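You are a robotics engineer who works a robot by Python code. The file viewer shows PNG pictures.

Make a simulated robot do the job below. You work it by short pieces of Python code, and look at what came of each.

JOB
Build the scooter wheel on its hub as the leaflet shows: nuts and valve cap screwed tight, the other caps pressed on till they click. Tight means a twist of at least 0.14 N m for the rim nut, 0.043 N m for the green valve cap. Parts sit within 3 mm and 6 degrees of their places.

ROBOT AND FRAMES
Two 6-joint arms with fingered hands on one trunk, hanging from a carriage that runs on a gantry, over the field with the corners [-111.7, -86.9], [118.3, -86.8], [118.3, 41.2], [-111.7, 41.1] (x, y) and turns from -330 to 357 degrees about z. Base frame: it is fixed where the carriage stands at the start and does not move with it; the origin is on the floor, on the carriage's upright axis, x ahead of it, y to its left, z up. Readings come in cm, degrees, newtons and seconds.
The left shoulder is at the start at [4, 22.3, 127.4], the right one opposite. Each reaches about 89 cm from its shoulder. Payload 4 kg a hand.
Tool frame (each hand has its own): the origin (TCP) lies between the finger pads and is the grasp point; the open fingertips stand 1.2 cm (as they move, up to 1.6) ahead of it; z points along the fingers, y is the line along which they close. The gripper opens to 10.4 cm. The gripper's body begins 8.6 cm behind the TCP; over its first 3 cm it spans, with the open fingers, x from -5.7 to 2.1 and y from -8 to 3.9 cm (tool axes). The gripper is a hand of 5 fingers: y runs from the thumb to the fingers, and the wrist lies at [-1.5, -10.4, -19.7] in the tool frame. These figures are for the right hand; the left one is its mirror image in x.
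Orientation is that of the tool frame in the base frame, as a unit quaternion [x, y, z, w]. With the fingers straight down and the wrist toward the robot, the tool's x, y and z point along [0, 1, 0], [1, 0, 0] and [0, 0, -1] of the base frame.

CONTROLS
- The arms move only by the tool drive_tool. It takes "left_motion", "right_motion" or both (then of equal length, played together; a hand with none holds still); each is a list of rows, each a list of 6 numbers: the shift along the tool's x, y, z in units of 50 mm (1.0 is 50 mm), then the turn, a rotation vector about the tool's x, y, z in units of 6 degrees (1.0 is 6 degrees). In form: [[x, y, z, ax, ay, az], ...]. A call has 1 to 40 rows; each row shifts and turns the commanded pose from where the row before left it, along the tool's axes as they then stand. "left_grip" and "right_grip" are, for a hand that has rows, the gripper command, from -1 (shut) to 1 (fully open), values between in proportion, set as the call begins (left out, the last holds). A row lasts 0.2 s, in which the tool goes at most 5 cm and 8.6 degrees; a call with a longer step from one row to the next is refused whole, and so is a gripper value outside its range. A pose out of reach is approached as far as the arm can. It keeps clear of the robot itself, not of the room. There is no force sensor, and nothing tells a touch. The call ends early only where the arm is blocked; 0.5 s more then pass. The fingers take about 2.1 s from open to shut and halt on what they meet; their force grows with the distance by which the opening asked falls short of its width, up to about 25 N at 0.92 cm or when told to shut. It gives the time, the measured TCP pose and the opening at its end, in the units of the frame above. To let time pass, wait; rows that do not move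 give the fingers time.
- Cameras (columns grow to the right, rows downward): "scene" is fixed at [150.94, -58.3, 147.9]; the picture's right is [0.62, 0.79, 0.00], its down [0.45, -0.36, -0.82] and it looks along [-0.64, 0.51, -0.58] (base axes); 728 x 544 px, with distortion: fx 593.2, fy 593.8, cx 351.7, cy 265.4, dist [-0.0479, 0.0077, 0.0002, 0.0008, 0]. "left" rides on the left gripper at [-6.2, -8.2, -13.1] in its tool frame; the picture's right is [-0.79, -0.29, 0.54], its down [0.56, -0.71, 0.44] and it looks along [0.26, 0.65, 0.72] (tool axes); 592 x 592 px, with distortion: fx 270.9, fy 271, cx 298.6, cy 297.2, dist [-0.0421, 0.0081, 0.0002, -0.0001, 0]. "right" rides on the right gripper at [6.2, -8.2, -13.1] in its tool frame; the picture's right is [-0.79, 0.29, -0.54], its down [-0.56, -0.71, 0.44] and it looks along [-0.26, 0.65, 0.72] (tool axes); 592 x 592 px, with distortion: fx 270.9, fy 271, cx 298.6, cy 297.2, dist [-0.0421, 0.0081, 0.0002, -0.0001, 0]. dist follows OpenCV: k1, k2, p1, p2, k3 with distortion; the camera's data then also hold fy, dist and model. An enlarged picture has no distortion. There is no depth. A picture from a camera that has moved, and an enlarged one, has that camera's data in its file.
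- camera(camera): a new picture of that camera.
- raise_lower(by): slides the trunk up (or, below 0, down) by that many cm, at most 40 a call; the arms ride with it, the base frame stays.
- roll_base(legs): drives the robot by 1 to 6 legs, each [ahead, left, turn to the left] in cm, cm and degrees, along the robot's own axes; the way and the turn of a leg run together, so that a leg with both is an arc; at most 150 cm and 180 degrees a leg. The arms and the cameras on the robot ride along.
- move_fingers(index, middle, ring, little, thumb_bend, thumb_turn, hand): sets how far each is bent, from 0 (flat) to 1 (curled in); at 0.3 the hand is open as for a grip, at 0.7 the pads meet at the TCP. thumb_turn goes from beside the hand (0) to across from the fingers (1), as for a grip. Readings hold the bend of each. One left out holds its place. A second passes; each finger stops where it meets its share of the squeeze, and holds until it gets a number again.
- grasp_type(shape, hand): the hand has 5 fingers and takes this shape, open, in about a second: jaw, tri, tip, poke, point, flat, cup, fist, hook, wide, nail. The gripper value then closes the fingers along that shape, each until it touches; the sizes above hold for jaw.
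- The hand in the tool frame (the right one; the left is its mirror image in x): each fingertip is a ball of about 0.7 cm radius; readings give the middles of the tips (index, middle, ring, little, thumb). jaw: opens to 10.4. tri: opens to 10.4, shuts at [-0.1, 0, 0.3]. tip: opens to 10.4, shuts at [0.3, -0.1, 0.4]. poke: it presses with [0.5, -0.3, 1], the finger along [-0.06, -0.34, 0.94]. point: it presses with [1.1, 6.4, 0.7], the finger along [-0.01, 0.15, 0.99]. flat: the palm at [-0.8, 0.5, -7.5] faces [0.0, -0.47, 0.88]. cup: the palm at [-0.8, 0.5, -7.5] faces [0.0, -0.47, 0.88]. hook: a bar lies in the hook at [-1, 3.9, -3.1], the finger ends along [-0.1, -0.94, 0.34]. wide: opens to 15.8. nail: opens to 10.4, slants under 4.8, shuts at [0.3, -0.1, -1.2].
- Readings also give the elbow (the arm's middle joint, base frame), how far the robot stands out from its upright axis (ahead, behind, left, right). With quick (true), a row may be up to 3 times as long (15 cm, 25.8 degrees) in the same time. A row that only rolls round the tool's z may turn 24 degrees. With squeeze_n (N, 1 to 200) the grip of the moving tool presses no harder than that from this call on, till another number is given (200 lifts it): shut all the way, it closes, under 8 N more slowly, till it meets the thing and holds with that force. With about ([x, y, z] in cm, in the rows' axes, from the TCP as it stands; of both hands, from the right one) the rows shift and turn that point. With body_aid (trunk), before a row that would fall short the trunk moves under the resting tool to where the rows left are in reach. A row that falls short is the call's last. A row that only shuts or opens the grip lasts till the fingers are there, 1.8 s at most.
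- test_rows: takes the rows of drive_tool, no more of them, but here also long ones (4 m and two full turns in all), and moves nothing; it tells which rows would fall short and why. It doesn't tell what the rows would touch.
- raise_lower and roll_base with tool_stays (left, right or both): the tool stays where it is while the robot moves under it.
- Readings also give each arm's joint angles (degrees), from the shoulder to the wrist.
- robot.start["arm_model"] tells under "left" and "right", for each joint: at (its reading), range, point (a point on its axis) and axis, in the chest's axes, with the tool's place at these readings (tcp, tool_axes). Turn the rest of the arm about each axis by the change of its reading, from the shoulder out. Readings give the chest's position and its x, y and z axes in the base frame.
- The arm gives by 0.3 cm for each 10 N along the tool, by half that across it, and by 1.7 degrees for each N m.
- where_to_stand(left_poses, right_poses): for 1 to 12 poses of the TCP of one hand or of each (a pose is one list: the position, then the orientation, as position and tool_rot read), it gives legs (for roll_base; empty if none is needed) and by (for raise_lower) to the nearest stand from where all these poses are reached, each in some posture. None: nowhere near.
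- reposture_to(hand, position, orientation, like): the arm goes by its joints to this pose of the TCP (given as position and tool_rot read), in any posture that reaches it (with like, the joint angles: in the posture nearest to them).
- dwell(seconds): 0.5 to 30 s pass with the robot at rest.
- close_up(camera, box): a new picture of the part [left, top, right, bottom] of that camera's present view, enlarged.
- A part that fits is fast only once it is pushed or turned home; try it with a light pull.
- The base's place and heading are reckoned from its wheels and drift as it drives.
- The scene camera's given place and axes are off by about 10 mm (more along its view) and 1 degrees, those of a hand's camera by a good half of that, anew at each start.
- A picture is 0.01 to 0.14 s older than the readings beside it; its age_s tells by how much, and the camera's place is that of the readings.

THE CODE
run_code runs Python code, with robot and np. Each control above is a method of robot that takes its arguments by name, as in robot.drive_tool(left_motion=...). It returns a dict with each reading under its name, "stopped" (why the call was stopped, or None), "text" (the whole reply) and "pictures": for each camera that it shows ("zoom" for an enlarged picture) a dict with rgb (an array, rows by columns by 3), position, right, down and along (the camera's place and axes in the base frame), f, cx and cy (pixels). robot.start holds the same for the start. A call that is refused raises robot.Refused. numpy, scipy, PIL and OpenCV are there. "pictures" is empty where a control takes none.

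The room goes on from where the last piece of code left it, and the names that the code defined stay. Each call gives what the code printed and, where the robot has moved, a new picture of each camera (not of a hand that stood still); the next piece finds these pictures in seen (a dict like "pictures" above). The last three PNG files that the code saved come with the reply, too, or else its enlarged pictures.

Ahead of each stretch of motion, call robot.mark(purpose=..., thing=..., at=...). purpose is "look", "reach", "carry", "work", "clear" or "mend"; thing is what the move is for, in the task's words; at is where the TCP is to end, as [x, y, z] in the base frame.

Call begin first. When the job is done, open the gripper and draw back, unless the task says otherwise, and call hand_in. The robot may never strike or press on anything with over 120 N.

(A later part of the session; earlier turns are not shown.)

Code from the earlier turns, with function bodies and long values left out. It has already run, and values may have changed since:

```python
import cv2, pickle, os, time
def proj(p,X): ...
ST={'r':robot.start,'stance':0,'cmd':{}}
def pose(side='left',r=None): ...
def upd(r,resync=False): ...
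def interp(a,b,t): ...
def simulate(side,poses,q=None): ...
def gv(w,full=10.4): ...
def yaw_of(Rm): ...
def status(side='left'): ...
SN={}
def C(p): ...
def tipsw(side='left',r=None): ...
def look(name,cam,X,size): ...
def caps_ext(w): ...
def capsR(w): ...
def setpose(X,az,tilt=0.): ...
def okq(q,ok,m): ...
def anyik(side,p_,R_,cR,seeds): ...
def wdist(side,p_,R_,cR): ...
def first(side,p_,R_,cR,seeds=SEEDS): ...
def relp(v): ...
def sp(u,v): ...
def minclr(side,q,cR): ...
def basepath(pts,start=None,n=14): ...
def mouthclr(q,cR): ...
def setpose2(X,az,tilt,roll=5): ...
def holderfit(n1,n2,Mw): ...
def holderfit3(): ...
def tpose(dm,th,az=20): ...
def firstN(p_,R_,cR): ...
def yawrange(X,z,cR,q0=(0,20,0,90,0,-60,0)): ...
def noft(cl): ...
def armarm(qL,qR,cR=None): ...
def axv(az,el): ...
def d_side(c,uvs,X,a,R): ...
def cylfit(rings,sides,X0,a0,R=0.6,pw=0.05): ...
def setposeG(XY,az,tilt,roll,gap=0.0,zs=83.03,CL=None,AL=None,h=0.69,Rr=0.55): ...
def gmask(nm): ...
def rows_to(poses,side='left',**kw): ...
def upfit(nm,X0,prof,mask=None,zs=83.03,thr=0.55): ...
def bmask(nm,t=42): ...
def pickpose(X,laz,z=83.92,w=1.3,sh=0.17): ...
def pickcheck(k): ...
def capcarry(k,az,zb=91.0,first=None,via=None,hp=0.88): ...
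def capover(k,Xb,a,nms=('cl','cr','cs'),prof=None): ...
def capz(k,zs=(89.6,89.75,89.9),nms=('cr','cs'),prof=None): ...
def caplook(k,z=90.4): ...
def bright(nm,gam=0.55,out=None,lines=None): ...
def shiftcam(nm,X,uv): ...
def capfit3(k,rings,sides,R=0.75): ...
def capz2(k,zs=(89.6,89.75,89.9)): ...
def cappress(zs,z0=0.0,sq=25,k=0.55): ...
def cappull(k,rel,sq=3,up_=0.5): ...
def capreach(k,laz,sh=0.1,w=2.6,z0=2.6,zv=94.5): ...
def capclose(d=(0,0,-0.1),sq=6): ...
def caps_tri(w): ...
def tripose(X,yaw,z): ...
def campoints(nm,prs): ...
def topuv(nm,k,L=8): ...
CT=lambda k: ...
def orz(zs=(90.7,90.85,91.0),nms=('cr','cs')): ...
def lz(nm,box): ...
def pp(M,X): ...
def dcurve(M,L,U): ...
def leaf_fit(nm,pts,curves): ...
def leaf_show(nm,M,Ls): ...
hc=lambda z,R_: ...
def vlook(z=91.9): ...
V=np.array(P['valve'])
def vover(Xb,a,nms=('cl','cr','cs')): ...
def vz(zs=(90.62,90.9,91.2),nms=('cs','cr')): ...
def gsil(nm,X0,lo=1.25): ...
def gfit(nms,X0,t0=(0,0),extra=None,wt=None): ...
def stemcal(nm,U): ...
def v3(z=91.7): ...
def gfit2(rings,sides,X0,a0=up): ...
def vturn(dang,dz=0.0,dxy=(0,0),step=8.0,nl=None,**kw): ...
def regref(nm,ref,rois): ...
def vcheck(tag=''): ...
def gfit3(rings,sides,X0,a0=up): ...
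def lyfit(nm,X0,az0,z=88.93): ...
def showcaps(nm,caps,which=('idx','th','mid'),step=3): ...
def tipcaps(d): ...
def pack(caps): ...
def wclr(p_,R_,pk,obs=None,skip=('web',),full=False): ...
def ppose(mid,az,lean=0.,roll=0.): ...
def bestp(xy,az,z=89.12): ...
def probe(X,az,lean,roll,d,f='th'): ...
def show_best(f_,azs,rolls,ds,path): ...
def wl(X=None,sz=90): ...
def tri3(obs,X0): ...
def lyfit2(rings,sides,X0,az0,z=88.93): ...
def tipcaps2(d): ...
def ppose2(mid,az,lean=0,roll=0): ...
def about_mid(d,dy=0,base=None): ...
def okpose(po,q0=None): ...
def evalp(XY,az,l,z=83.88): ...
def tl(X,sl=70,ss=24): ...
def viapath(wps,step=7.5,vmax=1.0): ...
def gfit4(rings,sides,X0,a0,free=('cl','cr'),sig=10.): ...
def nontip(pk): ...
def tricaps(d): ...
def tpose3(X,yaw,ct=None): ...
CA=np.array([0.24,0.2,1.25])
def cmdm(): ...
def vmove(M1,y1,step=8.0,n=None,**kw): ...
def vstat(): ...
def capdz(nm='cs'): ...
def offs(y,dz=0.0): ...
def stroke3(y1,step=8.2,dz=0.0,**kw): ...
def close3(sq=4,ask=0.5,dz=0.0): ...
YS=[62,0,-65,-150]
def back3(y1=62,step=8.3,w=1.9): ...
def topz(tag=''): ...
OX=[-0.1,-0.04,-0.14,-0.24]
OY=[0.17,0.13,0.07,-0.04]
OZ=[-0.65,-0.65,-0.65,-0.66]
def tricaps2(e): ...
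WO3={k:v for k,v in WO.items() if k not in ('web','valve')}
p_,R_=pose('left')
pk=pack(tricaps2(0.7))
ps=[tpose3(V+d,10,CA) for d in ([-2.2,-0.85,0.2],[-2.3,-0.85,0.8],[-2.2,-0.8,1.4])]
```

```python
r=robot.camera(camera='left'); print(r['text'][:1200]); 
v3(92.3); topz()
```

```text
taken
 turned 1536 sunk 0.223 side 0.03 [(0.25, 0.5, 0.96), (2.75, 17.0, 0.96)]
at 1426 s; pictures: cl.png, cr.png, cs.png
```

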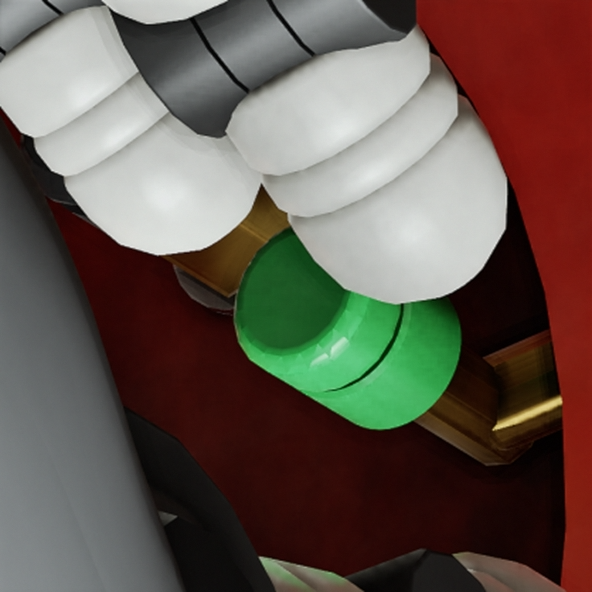

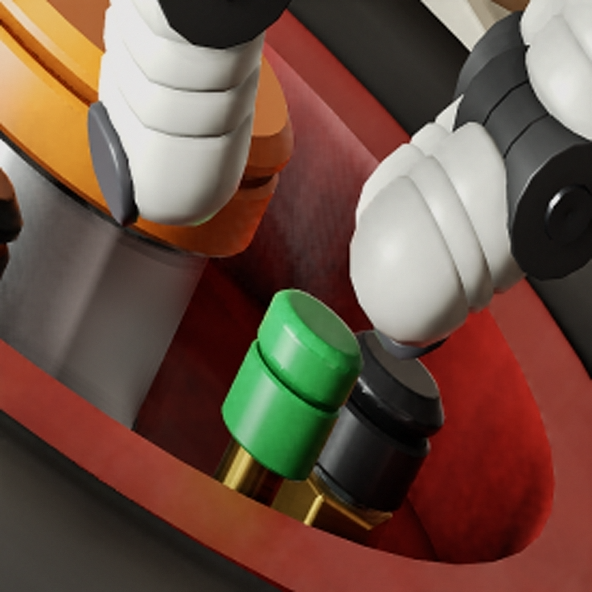

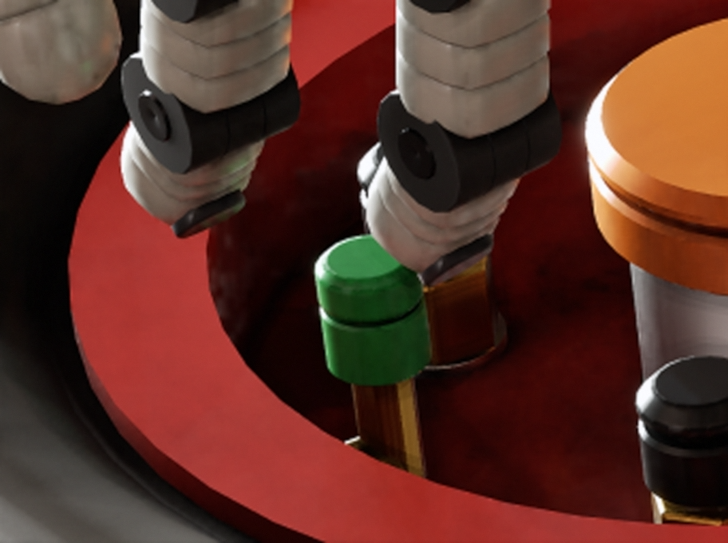

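```python
r=ST['r']; print({k:r[k] for k in r if k.startswith('left')}); print(r['text'][:900])
print((np.array(tipsw('left'))-V).round(2))
look('c1','scene',V+[1,0,3],50); look('c2','right',V+[1,0,3],60); look('c3','left',V+[1,0,3],140)
```

```text
{'left_position': [65.65, -20.34, 94.26], 'left_tool_rot': [0.643, 0.766, -0.001, -0.002], 'left_grip_width': 2.41, 'left_shape': 'tri', 'left_bend': [0.64, 0.43, 0.95, 0.96, 0.63, 1.0], 'left_fingertips': [[-0.7, 1.65, 0.39], [1.0, 3.99, 0.86], [2.51, -0.72, -5.52], [4.19, -0.93, -6.17], [-0.02, -1.68, 0.33]], 'left_joint angles': [-25.5, -6.3, 0.0, 113.2, -38.4, -69.1, 64.2], 'left_elbow': [30.44, -1.4, 114.74], "left joints allow a turn about the tool's z of": [180.0, -70.0]}
clock: 1425.8
left_position: [65.65, -20.34, 94.26]
left_tool_rot: [0.643, 0.766, -0.001, -0.002]
left_grip_width: 2.41
left_shape: tri
left_bend: [0.64, 0.43, 0.95, 0.96, 0.63, 1.0]
left_fingertips: [[-0.7, 1.65, 0.39], [1.0, 3.99, 0.86], [2.51, -0.72, -5.52], [4.19, -0.93, -6.17], [-0.02, -1.68, 0.33]]
left_joint angles: [-25.5, -6.3, 0.0, 113.2, -38.4, -69.1, 64.2]
left_elbow: [30.44, -1.4, 114.74]
right_position: [42.01, -63.63, 97.24]
right_tool_rot: [0.423, 0.906, 0.0, 0.0]
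right_grip_width: 2.71
right_shape: tip
right_bend: [0.6, 0.93, 0.95, 0.96, 0.59, 1.0]
right_fingertips: [[0.69, 2.04, 0.45], [-1.01, -0.36, -4.63], [-2.64, -0.67, -5.54], [-4.18, -0.98, -6.25], [-0.05, -2.16, 0.26]]
right_joint angles: [16.9, -5.9, 0.0, 88.9, 32.1, -102.4, -80.1]
right_elbow: [17.94, -44.36, 115.02]
left joints allow a turn about the tool's z of: [180.0, -70.0]
trunk travel left (down, up): [-6
[[-0.4  -1.85  2.4 ]
 [ 1.61  0.23  1.93]
 [-3.26  0.89  8.33]
 [-3.76  2.51  8.98]
 [-3.79 -1.76  2.48]]
at 1426 s; pictures: c1.png, c2.png, c3.png
```

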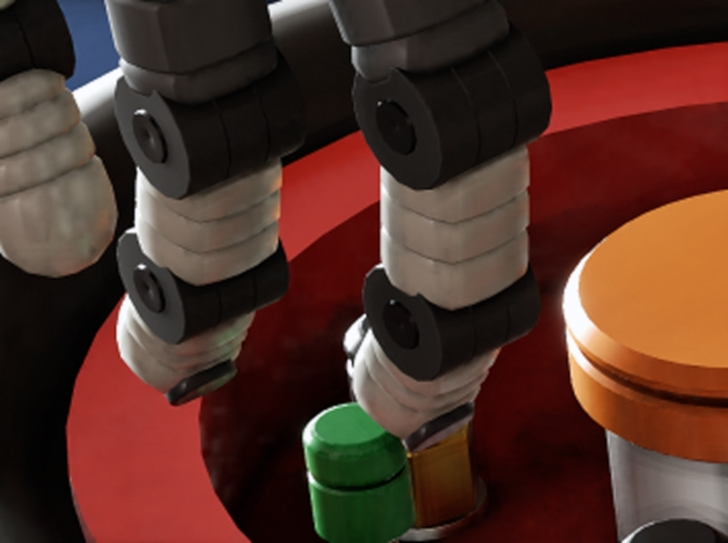

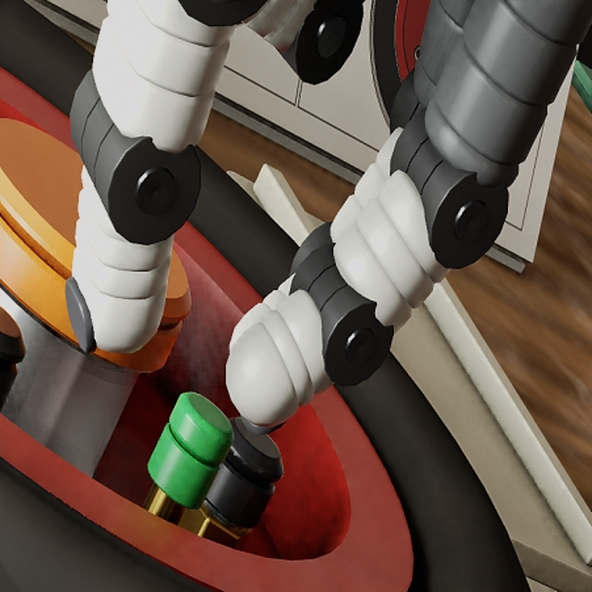

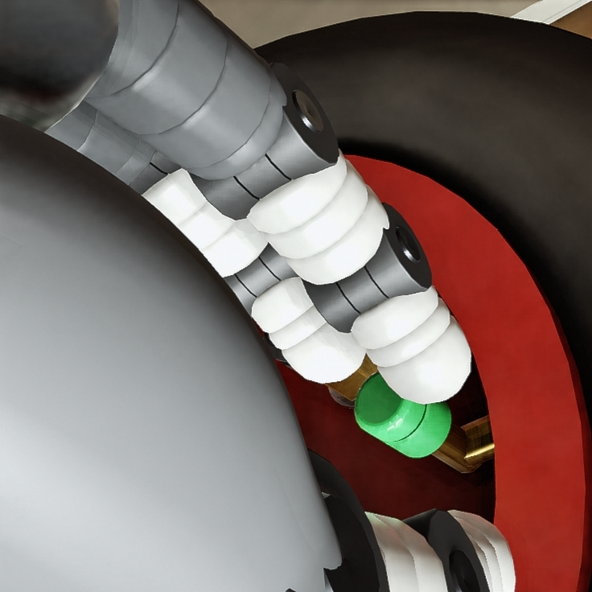

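```python
robot.mark(purpose='mend',thing='finger caught on the green valve cap',at=[66.3,-19.8,95.2])
ps=[tpose3(V+d,10,CA) for d in ([-1.9,-0.8,1.9],[-1.5,-0.6,2.4])]
rows_to(ps,left_grip=gv(3.0),squeeze_n=5); vstat(); status(); print(ST['r']['left_bend'])
v3(92.3); topz()
```

```text
t 1426.8 yaw 10 cmd [-1.5 -0.6  2.4] read [-1.52 -0.92  2.42] w 2.95 tips [[-0.72, 2.2, 0.38], [0.94, 2.15, 0.44], [-0.05, -2.22, 0.32]]
left t 1426.8 pos [ 66.11 -20.08  95.13] yaw 10.0 dev [-0.02 -0.32  0.02] rot dev [ 0.09 -0.07 -0.02] w 2.95 q [-25.  -5.   0. 115. -37. -71.  63.] chest z 146.98
[0.59, 0.59, 0.95, 0.96, 0.59, 1.0]
 turned 1536 sunk 0.226 side 0.03 [(0.25, 0.5, 0.96), (2.75, 17.25, 0.99)]
at 1427 s; pictures: scene, left, cl.png, cr.png, cs.png
```

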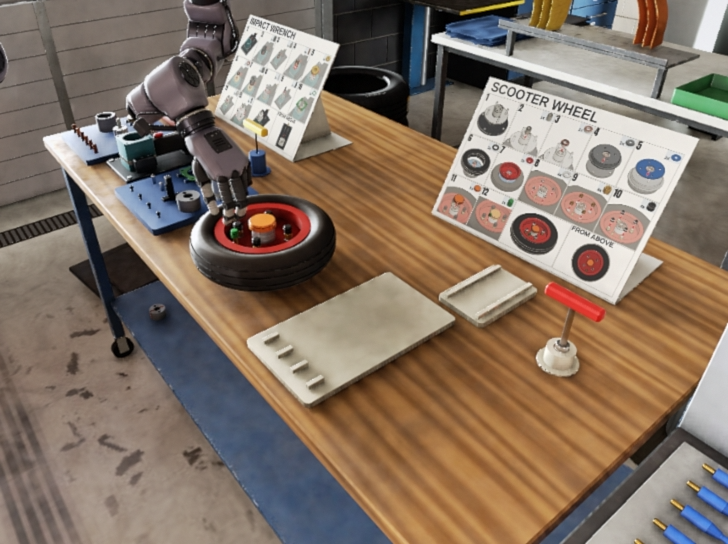

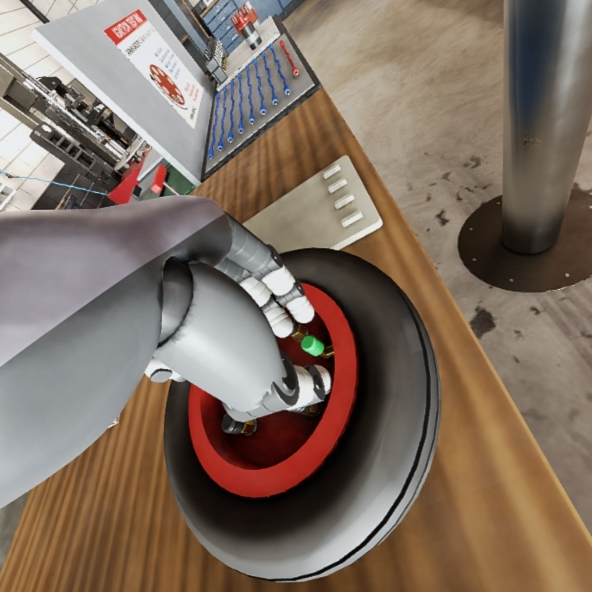

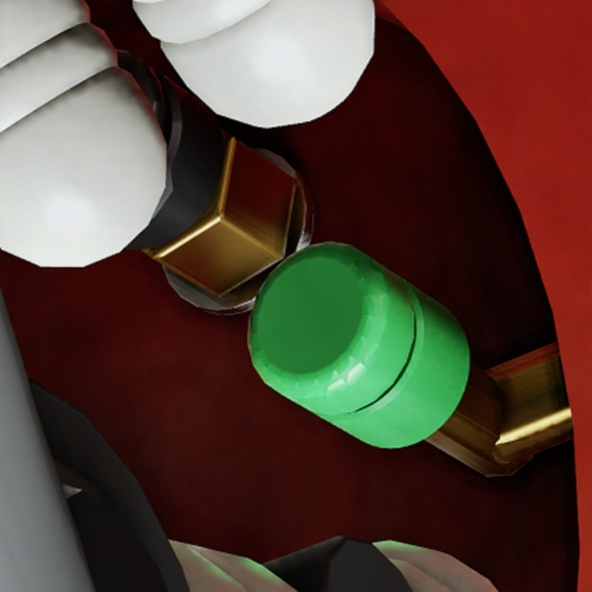

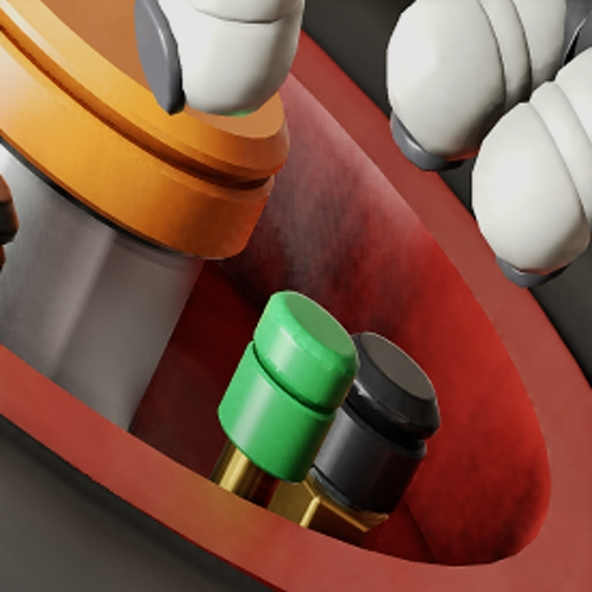

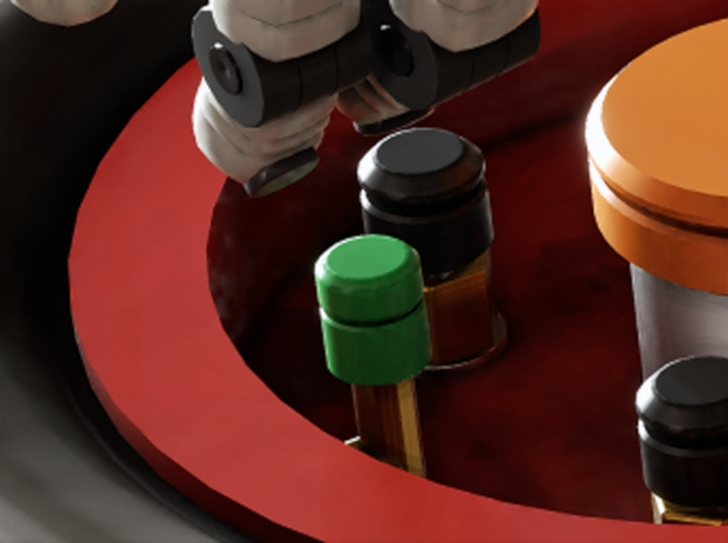

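```python
from PIL import Image
look('cr','right',V+[-1,-0.5,1.5],44); look('cs','scene',V+[-0.6,-0.5,1.6],36)
p_,R_=pose('left'); T=np.array(tipsw('left'))[[0,1,4]]
for nm in ('cr','cs'):
    c=C(SN[nm]); im=SN[nm]['rgb'].copy()
    for t,rad in zip(T,(0.67,0.67,0.76)):
        u=proj(c,t)[0]; k=np.linalg.norm(proj(c,t+np.array(SN[nm]['right'])*rad)[0]-u)
        cv2.circle(im,tuple(int(round(x)) for x in u),int(round(k)),(0,255,255),1); cv2.circle(im,tuple(int(round(x)) for x in u),2,(0,0,255),-1)
    for z in (90.67,91.54,92.05):
        P=np.array([[V[0]+0.62*np.cos(a),V[1]+0.62*np.sin(a),z] for a in np.linspace(0,6.283,40)])
        for u in proj(c,P): cv2.circle(im,tuple(int(round(x)) for x in u),1,(255,0,255),-1)
    Image.fromarray(im).save('o_'+nm+'.png')
```

```text
at 1427 s; pictures: cs.png, o_cr.png, o_cs.png
```

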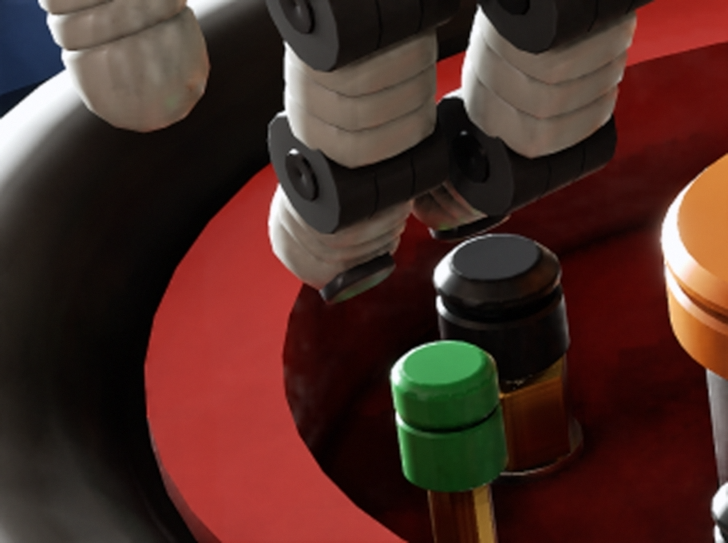

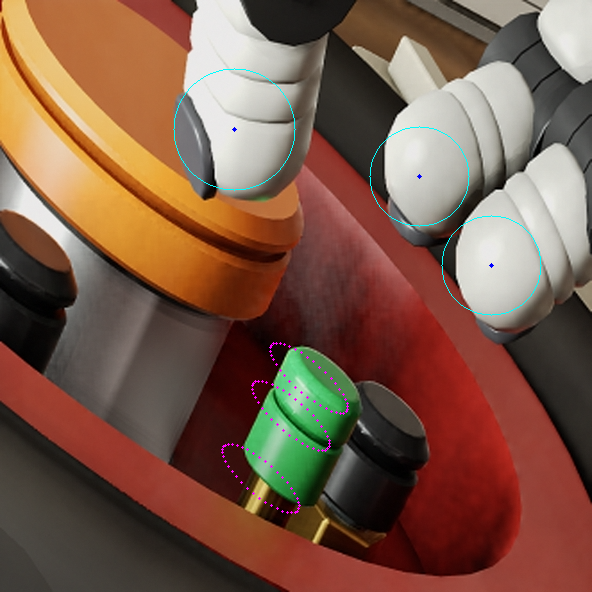

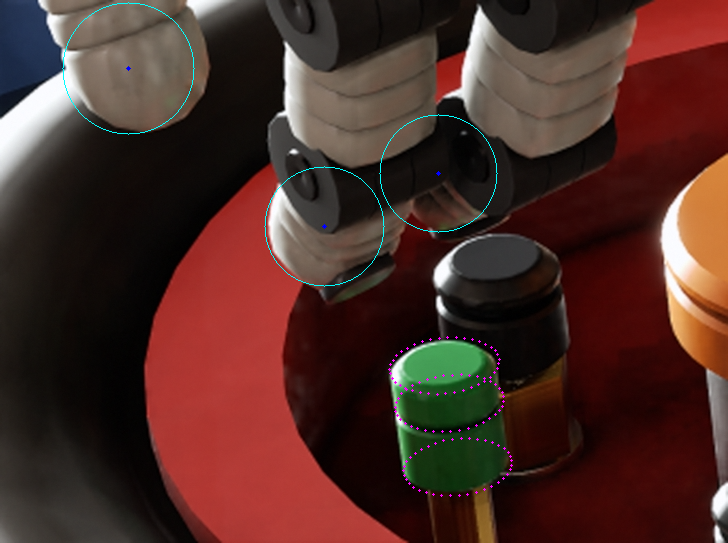

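```python
def tipcaps3(e):
    out=[c for c in caps_ext(1.2) if c[0] not in ('idx','th','mid')]
    F={'idx':[((-0.72,1.28+e,0.55),0.67),((-0.82,2.35+0.65*e,-1.0),0.82),((-0.9,3.1+0.55*e,-3.45),1.0),((-1.2,3,-7.9),1.1)],
       'th':[((0.03,-1.36-e,0.44),0.76),((0,-2.4-0.85*e,-1.5),0.92),((0,-3.7-0.45*e,-4.9),1.3),((0,-4.5,-8.9),1.4)]}
    for nm,f in F.items():
        for (a_,ra),(b_,rb) in zip(f,f[1:]):
            for t in np.linspace(0,1,7): out.append((nm,np.array(a_)*(1-t)+np.array(b_)*t,ra*(1-t)+rb*t))
        t0=np.array(f[0][0]); s=-1 if nm=='th' else 1
        for dy,dz in (((0.36,0.7),(0.55,0.42),(0.73,0.12)) if nm=='th' else ((0.08,0.72),(0.35,0.52),(0.62,0.3))):
            for dx in (-0.3,0,0.3): out.append((nm+'nail',t0+[dx,s*dy,dz],0.12))
    return out
CT=np.array([-0.36,0.0,0.37])
for zt in (91.5,91.4,91.3,91.2):
    for e in (0,0.3):
        pk=pack(tipcaps3(e))
        print(zt,e,[(y,)+wclr(*tpose3([V[0],V[1],zt],y,CT),pk,WO3,full=True)[0][::2] for y in (50,40,32,24,16,8,0,-8,-16,-24)])
```

```text
91.5 0 [(50, -0.12, 'thnail'), (40, 0.06, 'thnail'), (32, 0.23, 'thnail'), (24, 0.39, 'thnail'), (16, 0.58, 'thnail'), (8, 0.52, 'idx'), (0, 0.38, 'idxnail'), (-8, 0.19, 'idxnail'), (-16, 0.03, 'idxnail'), (-24, -0.06, 'idxnail')]
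91.5 0.3 [(50, -0.13, 'thnail'), (40, -0.13, 'thnail'), (32, 0.02, 'thnail'), (24, 0.23, 'thnail'), (16, 0.43, 'thnail'), (8, 0.5, 'idx'), (0, 0.3, 'idxnail'), (-8, 0.08, 'idxnail'), (-16, -0.06, 'idxnail'), (-24, -0.15, 'idxnail')]
91.4 0 [(50, -0.12, 'thnail'), (40, 0.06, 'thnail'), (32, 0.16, 'thnail'), (24, 0.34, 'thnail'), (16, 0.55, 'thnail'), (8, 0.48, 'idx'), (0, 0.33, 'idx'), (-8, 0.16, 'idxnail'), (-16, 0.02, 'idxnail'), (-24, -0.13, 'idxnail')]
91.4 0.3 [(50, -0.23, 'thnail'), (40, -0.17, 'thnail'), (32, 0.02, 'thnail'), (24, 0.17, 'thnail'), (16, 0.39, 'thnail'), (8, 0.45, 'idx'), (0, 0.26, 'idxnail'), (-8, 0.07, 'idxnail'), (-16, -0.13, 'idxnail'), (-24, -0.16, 'idxnail')]
91.3 0 [(50, -0.12, 'thnail'), (40, -0.04, 'thnail'), (32, 0.11, 'thnail'), (24, 0.31, 'thnail'), (16, 0.53, 'thnail'), (8, 0.44, 'idx'), (0, 0.28, 'idx'), (-8, 0.1, 'idxnail'), (-16, -0.04, 'idxnail'), (-24, -0.13, 'idxnail')]
91.3 0.3 [(50, -0.33, 'thnail'), (40, -0.17, 'thnail'), (32, -0.05, 'thnail'), (24, 0.12, 'thnail'), (16, 0.36, 'thnail'), (8, 0.41, 'idx'), (0, 0.22, 'idx'), (-8, 0.0, 'idxnail'), (-16, -0.13, 'idxnail'), (-24, -0.26, 'idxnail')]
91.2 0 [(50, -0.15, 'thnail'), (40, -0.09, 'thnail'), (32, 0.1, 'thnail'), (24, 0.29, 'thnail'), (16, 0.49, 'thnail'), (8, 0.41, 'idx'), (0, 0.24, 'idx'), (-8, 0.08, 'idxnail'), (-16, -0.11, 'idxnail'), (-24, -0.15, 'idx')]
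91.2 0.3 [(50, -0.38, 'thnail'), (40, -0.18, 'th'), (32, -0.12, 'thnail'), (24, 0.1, 'thnail'), (16, 0.34, 'thnail'), (8, 0.38, 'idx'), (0, 0.18, 'idx'), (-8, -0.04, 'idxnail'), (-16, -0.15, 'idx'), (-24, -0.31, 'idxnail')]
at 1427 s; pictures: none, as the robot has not moved
```

```python
look('refR','right',np.r_[V[:2],91.4],20)
robot.mark(purpose='reach',thing='green valve cap',at=[67.6,-18.6,91.7])
upd(robot.grasp_type(shape='tip',hand='left'))
def tp(y,z,off=(-0.07,0.15)): return tpose3([V[0]+off[0],V[1]+off[1],z],y,CT)
def tstat():
    p_,R_=pose('left'); c_=ST['cmd']['left']; T=np.array(ST['r']['left_fingertips'])[[0,4]]; W_=np.array(tipsw('left'))[[0,4]]
    print('t',ST['r']['clock'],'yaw %.1f'%yaw_of(R_),'cmd',(c_[0]+c_[1]@CT-V).round(2),'read',(p_+R_@CT-V).round(2),'w',ST['r']['left_grip_width'],'tips',T.tolist(),'d %.2f'%np.linalg.norm(T[0]-T[1]),'world',(W_-[V[0],V[1],0]).round(2).tolist(),'bend',ST['r']['left_bend'])
c0=ST['cmd']['left']; g=tp(26,94.2)
ps=[interp(c0,g,t) for t in (0.1,0.25,0.42,0.6,0.76,0.9,1.0)]+[tp(26,z) for z in (93.6,93.1,92.8)]
print(simulate('left',ps))
rows_to(ps,left_grip=gv(2.0),squeeze_n=20); tstat()
v3(92.0)
```

```text
{'ok': True, 'margin': np.float64(18.6), 'jump': np.float64(2.6), 'elbow_z': 114, 'q': array([-22.,  -2.,   0., 108., -39., -79.,  80.])}
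t 1430.4 yaw 25.9 cmd [-0.07  0.15  1.34] read [-0.02 -0.3   1.44] w 2.05 tips [[-0.69, 1.61, 0.36], [-0.03, -1.8, 0.34]] d 3.47 world [[1.57, 0.11, 92.91], [-1.79, -0.78, 92.93]] bend [0.63, 0.93, 0.95, 0.96, 0.62, 1.0]
at 1430 s; pictures: scene, left, cl.png, cr.png, cs.png
```

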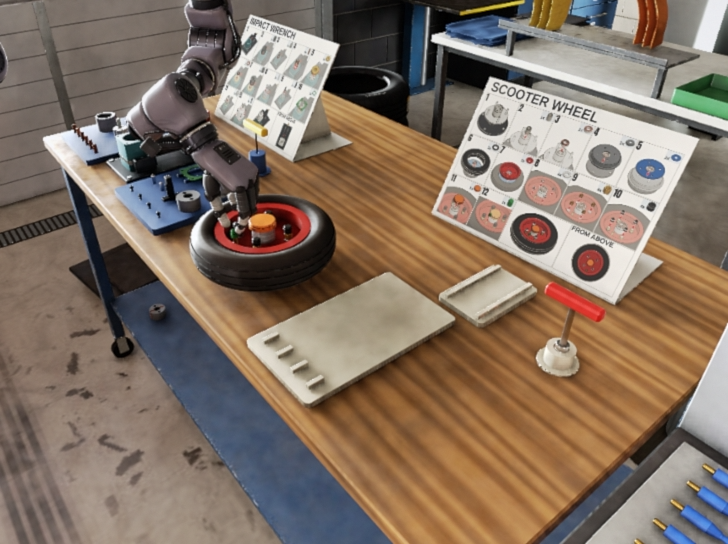

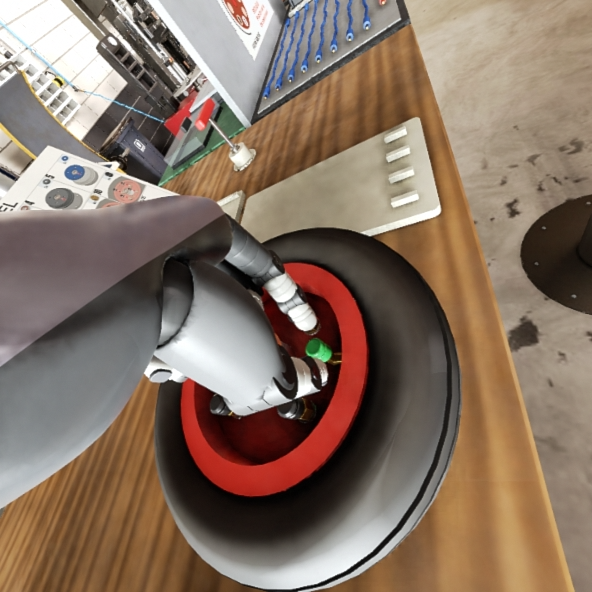

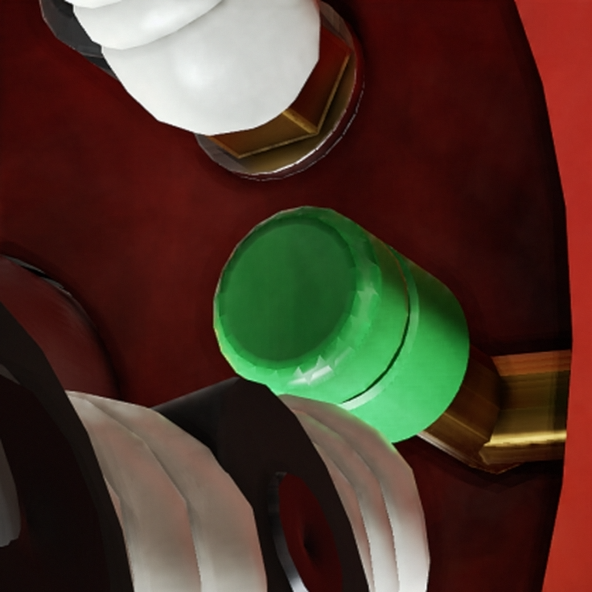

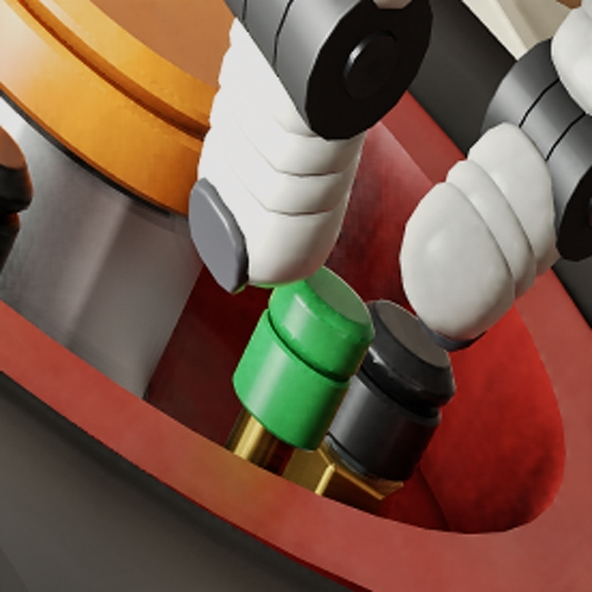

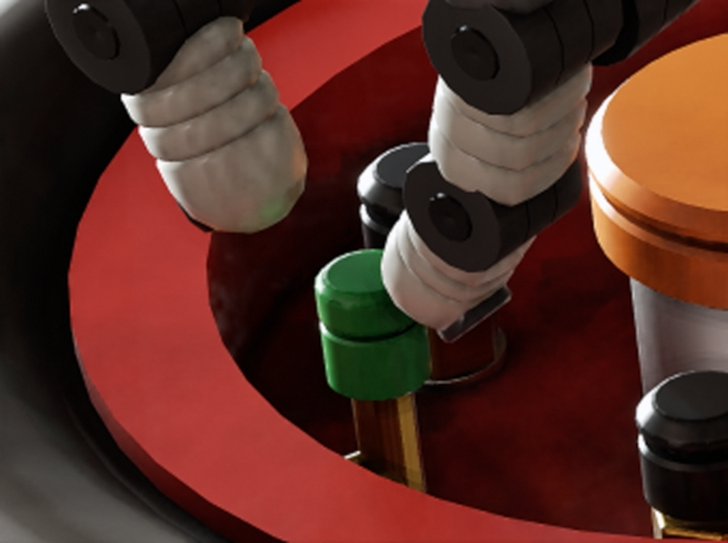

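```python
CT=np.array([-0.36,-0.05,0.36])
ps=[tp(26,92.45,(-0.03,0.36)),tp(26,92.05,(-0.03,0.45)),tp(26,91.65,(-0.03,0.45)),tp(26,91.28,(-0.03,0.45))]
rows_to(ps); tstat()
v3(91.6)
```

```text
t 1431.6 yaw 25.9 cmd [-0.03  0.45 -0.18] read [ 0.21  0.09 -0.02] w 2.17 tips [[-0.69, 1.61, 0.36], [-0.03, -1.8, 0.34]] d 3.47 world [[1.85, 0.52, 91.44], [-1.51, -0.37, 91.46]] bend [0.63, 0.93, 0.95, 0.96, 0.62, 1.0]
at 1432 s; pictures: scene, left, cl.png, cr.png, cs.png
```

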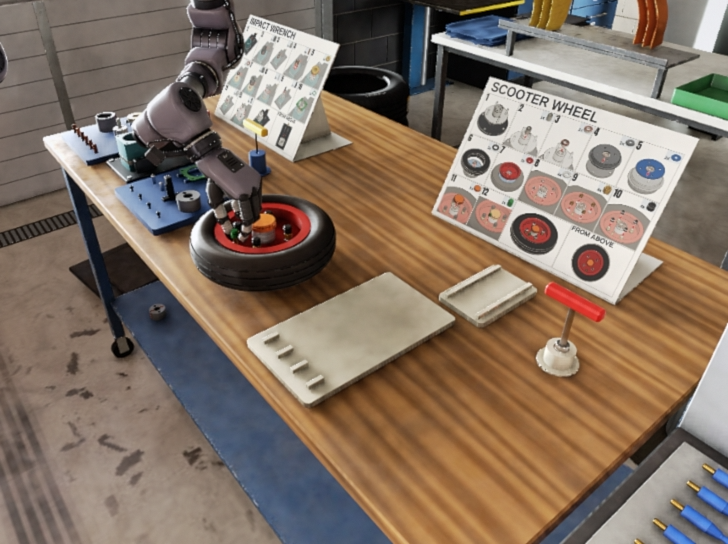

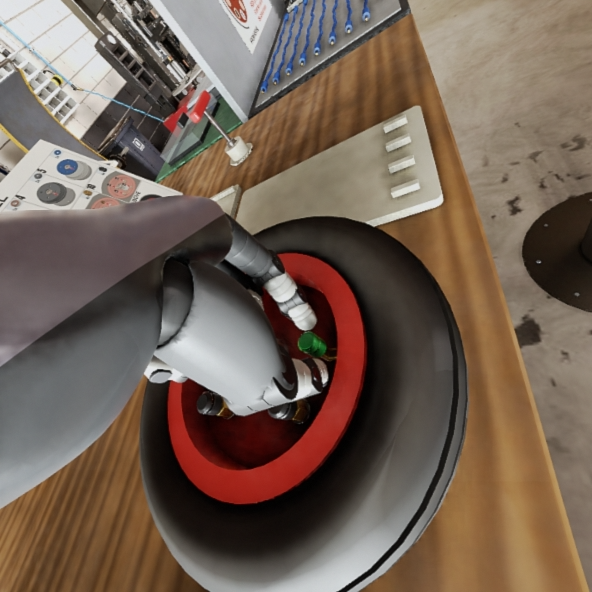

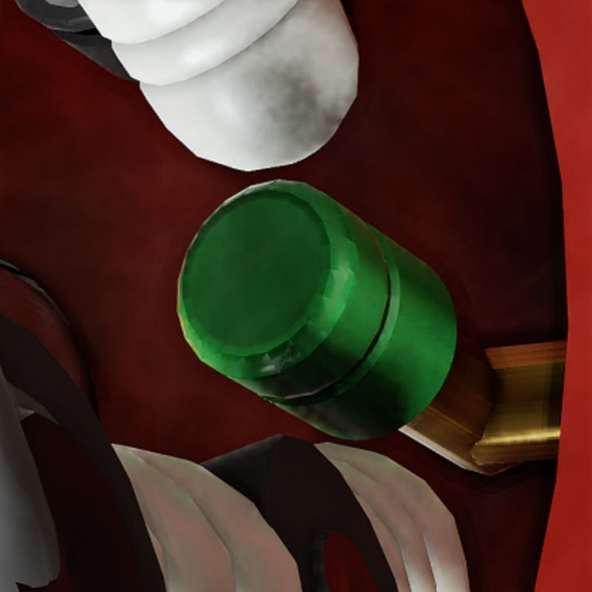

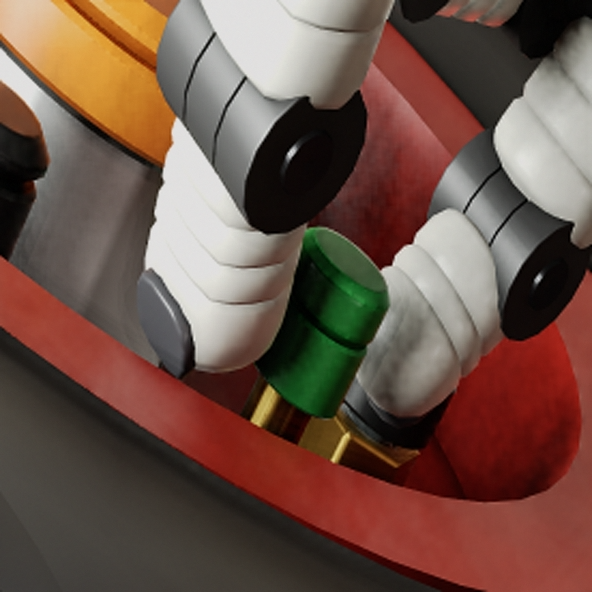

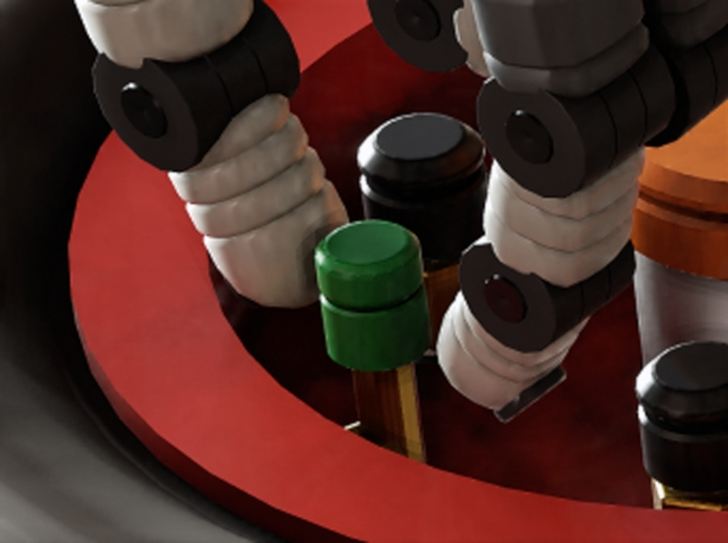

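```python
robot.mark(purpose='work',thing='screw the green valve cap tight',at=[67.6,-18.6,91.7])
p1=tp(26,91.2,(-0.15,0.3))
rows_to([p1,p1,p1,p1],left_grip=gv(0.4),squeeze_n=6); tstat()
v3(91.6); topz()
```

```text
t 1432.9 yaw 25.9 cmd [-0.15  0.3  -0.26] read [ 0.1   0.05 -0.18] w 1.03 tips [[-0.59, 0.85, 0.28], [0.1, -1.06, 0.24]] d 2.03 world [[1.01, 0.24, 91.36], [-1.01, 0.03, 91.4]] bend [0.7, 0.95, 0.97, 0.98, 0.66, 1.0]
 turned 1536 sunk -0.165 side -0.14 [(0.25, 0.25, 0.98), (-12.0, -12.0, 0.13)]
at 1433 s; pictures: scene, left, cl.png, cr.png, cs.png
```

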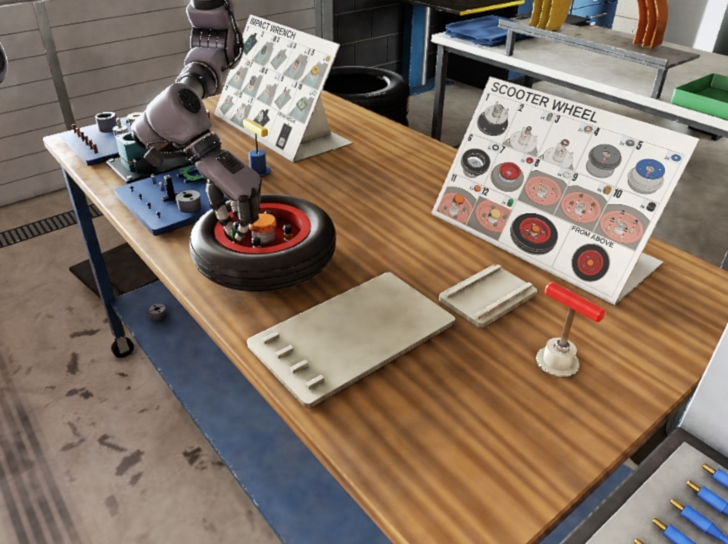

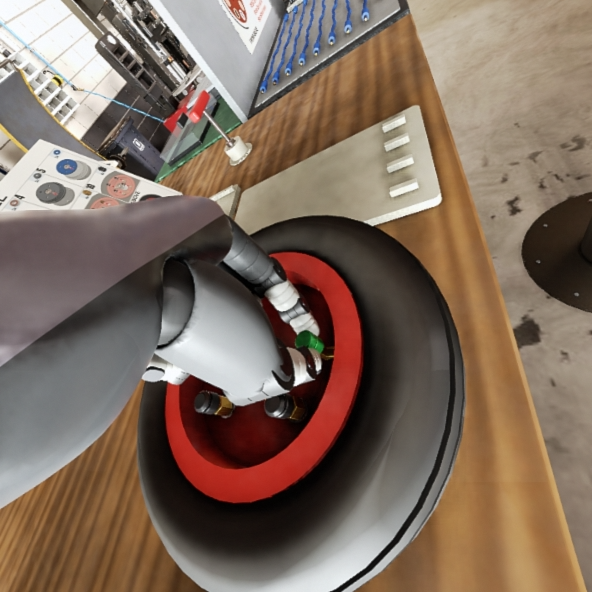

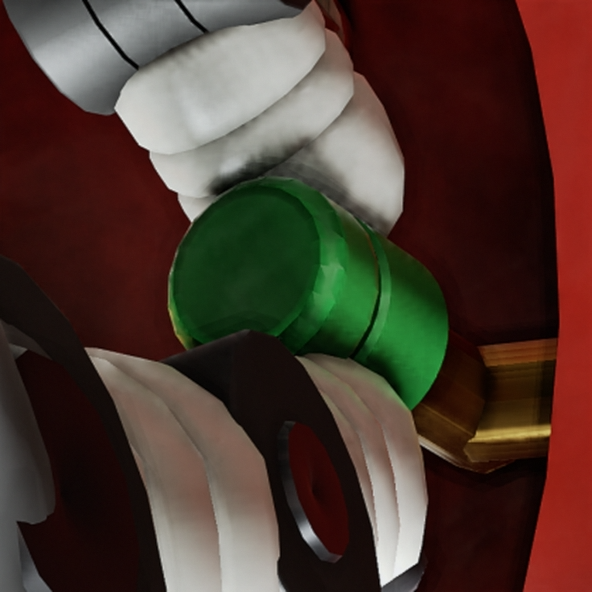

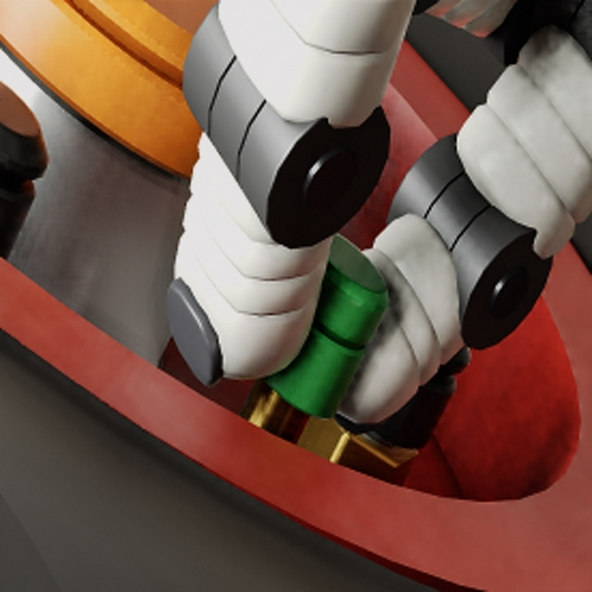

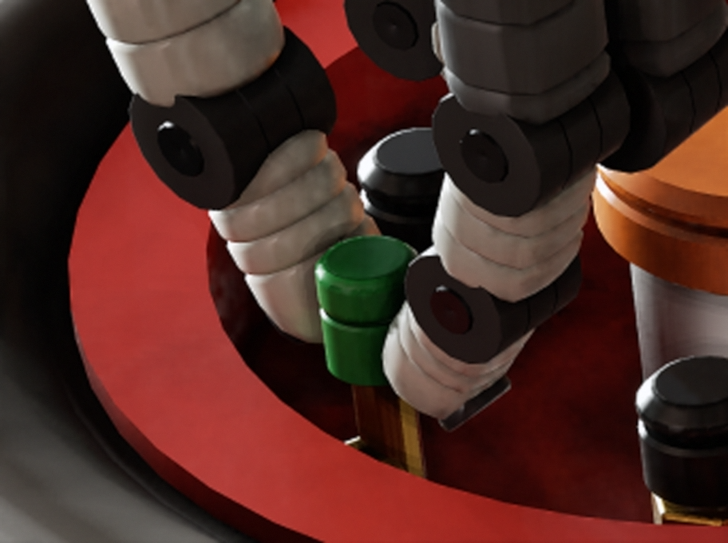

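```python
r=robot.camera(camera='scene'); print([k for k in r])
def ov():
    look('cr','right',V,24); look('cs','scene',V,22); look('cl','left',V,60)
    T=np.array(tipsw('left'))[[0,4]]
    for nm in ('cr','cs','cl'):
        c=C(SN[nm]); im=SN[nm]['rgb'].copy()
        for t,rad in zip(T,(0.67,0.76)):
            u=proj(c,t)[0]; k=np.linalg.norm(proj(c,t+np.array(SN[nm]['right'])*rad)[0]-u)
            cv2.circle(im,tuple(int(round(x)) for x in u),int(round(k)),(0,255,255),1); cv2.circle(im,tuple(int(round(x)) for x in u),2,(0,0,255),-1)
        for z in (90.67,91.54,92.05):
            P=np.array([[V[0]+0.62*np.cos(a),V[1]+0.62*np.sin(a),z] for a in np.linspace(0,6.283,40)])
            for u in proj(c,P): cv2.circle(im,tuple(int(round(x)) for x in u),1,(255,0,255),-1)
        Image.fromarray(im).save('o_'+nm+'.png')
ov(); print(ST['r']['text'][:1500])
```

```text
['stopped', 'text', 'taken', 'pictures']
clock: 1432.9
left_position: [67.78, -18.49, 91.64]
left_tool_rot: [0.531, 0.848, -0.001, 0.003]
left_grip_width: 1.03
left_shape: tip
left_bend: [0.7, 0.95, 0.97, 0.98, 0.66, 1.0]
left_fingertips: [[-0.59, 0.85, 0.28], [0.95, -0.43, -5.13], [2.54, -0.73, -5.87], [4.2, -1.05, -6.45], [0.1, -1.06, 0.24]]
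left_joint angles: [-21.3, -2.1, 0.0, 105.2, -38.6, -76.0, 81.7]
left_elbow: [33.93, -1.36, 113.98]
right_position: [41.98, -63.63, 97.25]
right_tool_rot: [0.423, 0.906, 0.0, 0.001]
right_grip_width: 2.71
right_shape: tip
right_bend: [0.6, 0.93, 0.95, 0.96, 0.59, 1.0]
right_fingertips: [[0.69, 2.04, 0.45], [-1.01, -0.36, -4.63], [-2.64, -0.67, -5.54], [-4.18, -0.98, -6.25], [-0.05, -2.16, 0.26]]
right_joint angles: [16.9, -5.9, 0.0, 88.9, 32.1, -102.4, -80.1]
right_elbow: [17.94, -44.36, 115.02]
left joints allow a turn about the tool's z of: [200.0, -60.0]
trunk travel left (down, up): [-64.3, 15.7]
robot x, y, heading: [21.61, -18.97, -50.1]
stands out: [53.2, 11.2, 40.6, 28.5]
chest position: [21.42, -19.44, 146.98]
chest axes: [[0.6456, -0.7637, 0.0001], [0.7637, 0.6456, 0.0], [-0.0001, 0.0001, 1.0]]
at 1433 s; pictures: o_cr.png, o_cs.png, o_cl.png
```

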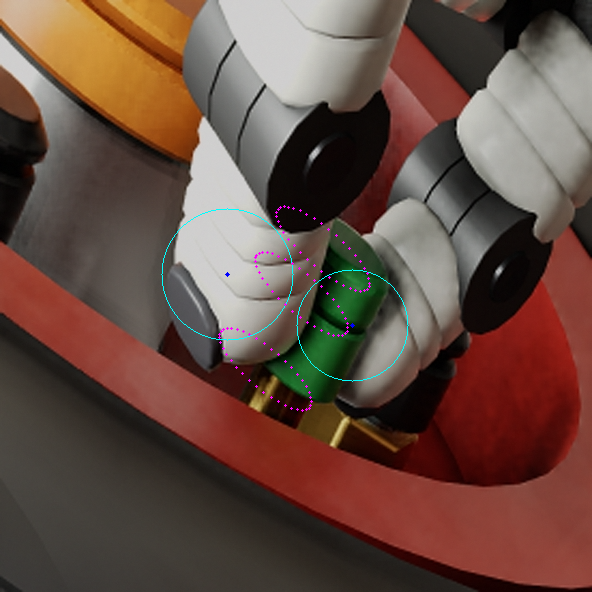

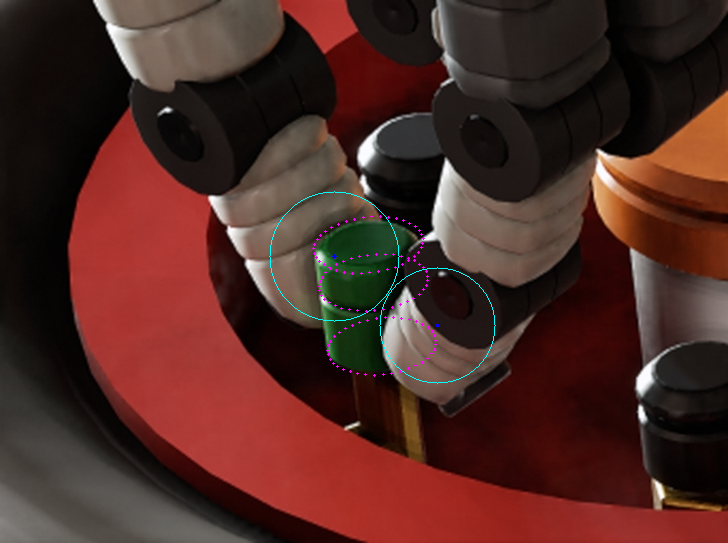

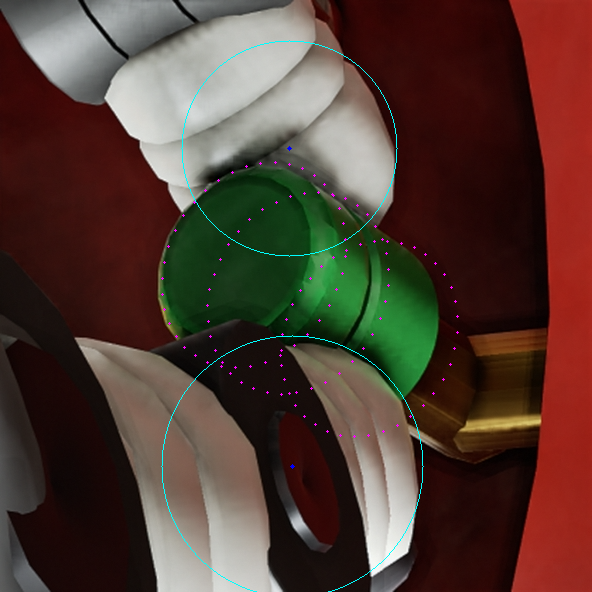

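```python
def tstroke(y1,z=91.24,off=(-0.05,0.13),step=8.0,**kw):
    c_=ST['cmd']['left']; M0=c_[0]+c_[1]@CT; y0=yaw_of(c_[1]); n=int(np.ceil(abs(y1-y0)/step))+1; w=np.ones(n); w[0]=w[-1]=0.5; ts=np.cumsum(w)/w.sum()
    M1=np.array([V[0]+off[0],V[1]+off[1],z]); ps=[tpose3(M0+(M1-M0)*min(1,t*2),y0+(y1-y0)*t,CT) for t in ts]; s=simulate('left',ps); assert s['ok'],s
    rows_to(ps,**kw); tstat()
tstroke(-6)
v3(91.6)
```

```text
t 1434.3 yaw -6.0 cmd [-0.05  0.13 -0.22] read [ 0.12 -0.81  0.51] w 0.89 tips [[-0.55, 0.56, 0.15], [-0.28, -0.77, 0.3]] d 1.37 world [[0.7, -1.06, 92.19], [-0.59, -0.65, 92.03]] bend [0.71, 1.0, 1.0, 1.0, 0.67, 1.0]
at 1434 s; pictures: scene, left, cl.png, cr.png, cs.png
```

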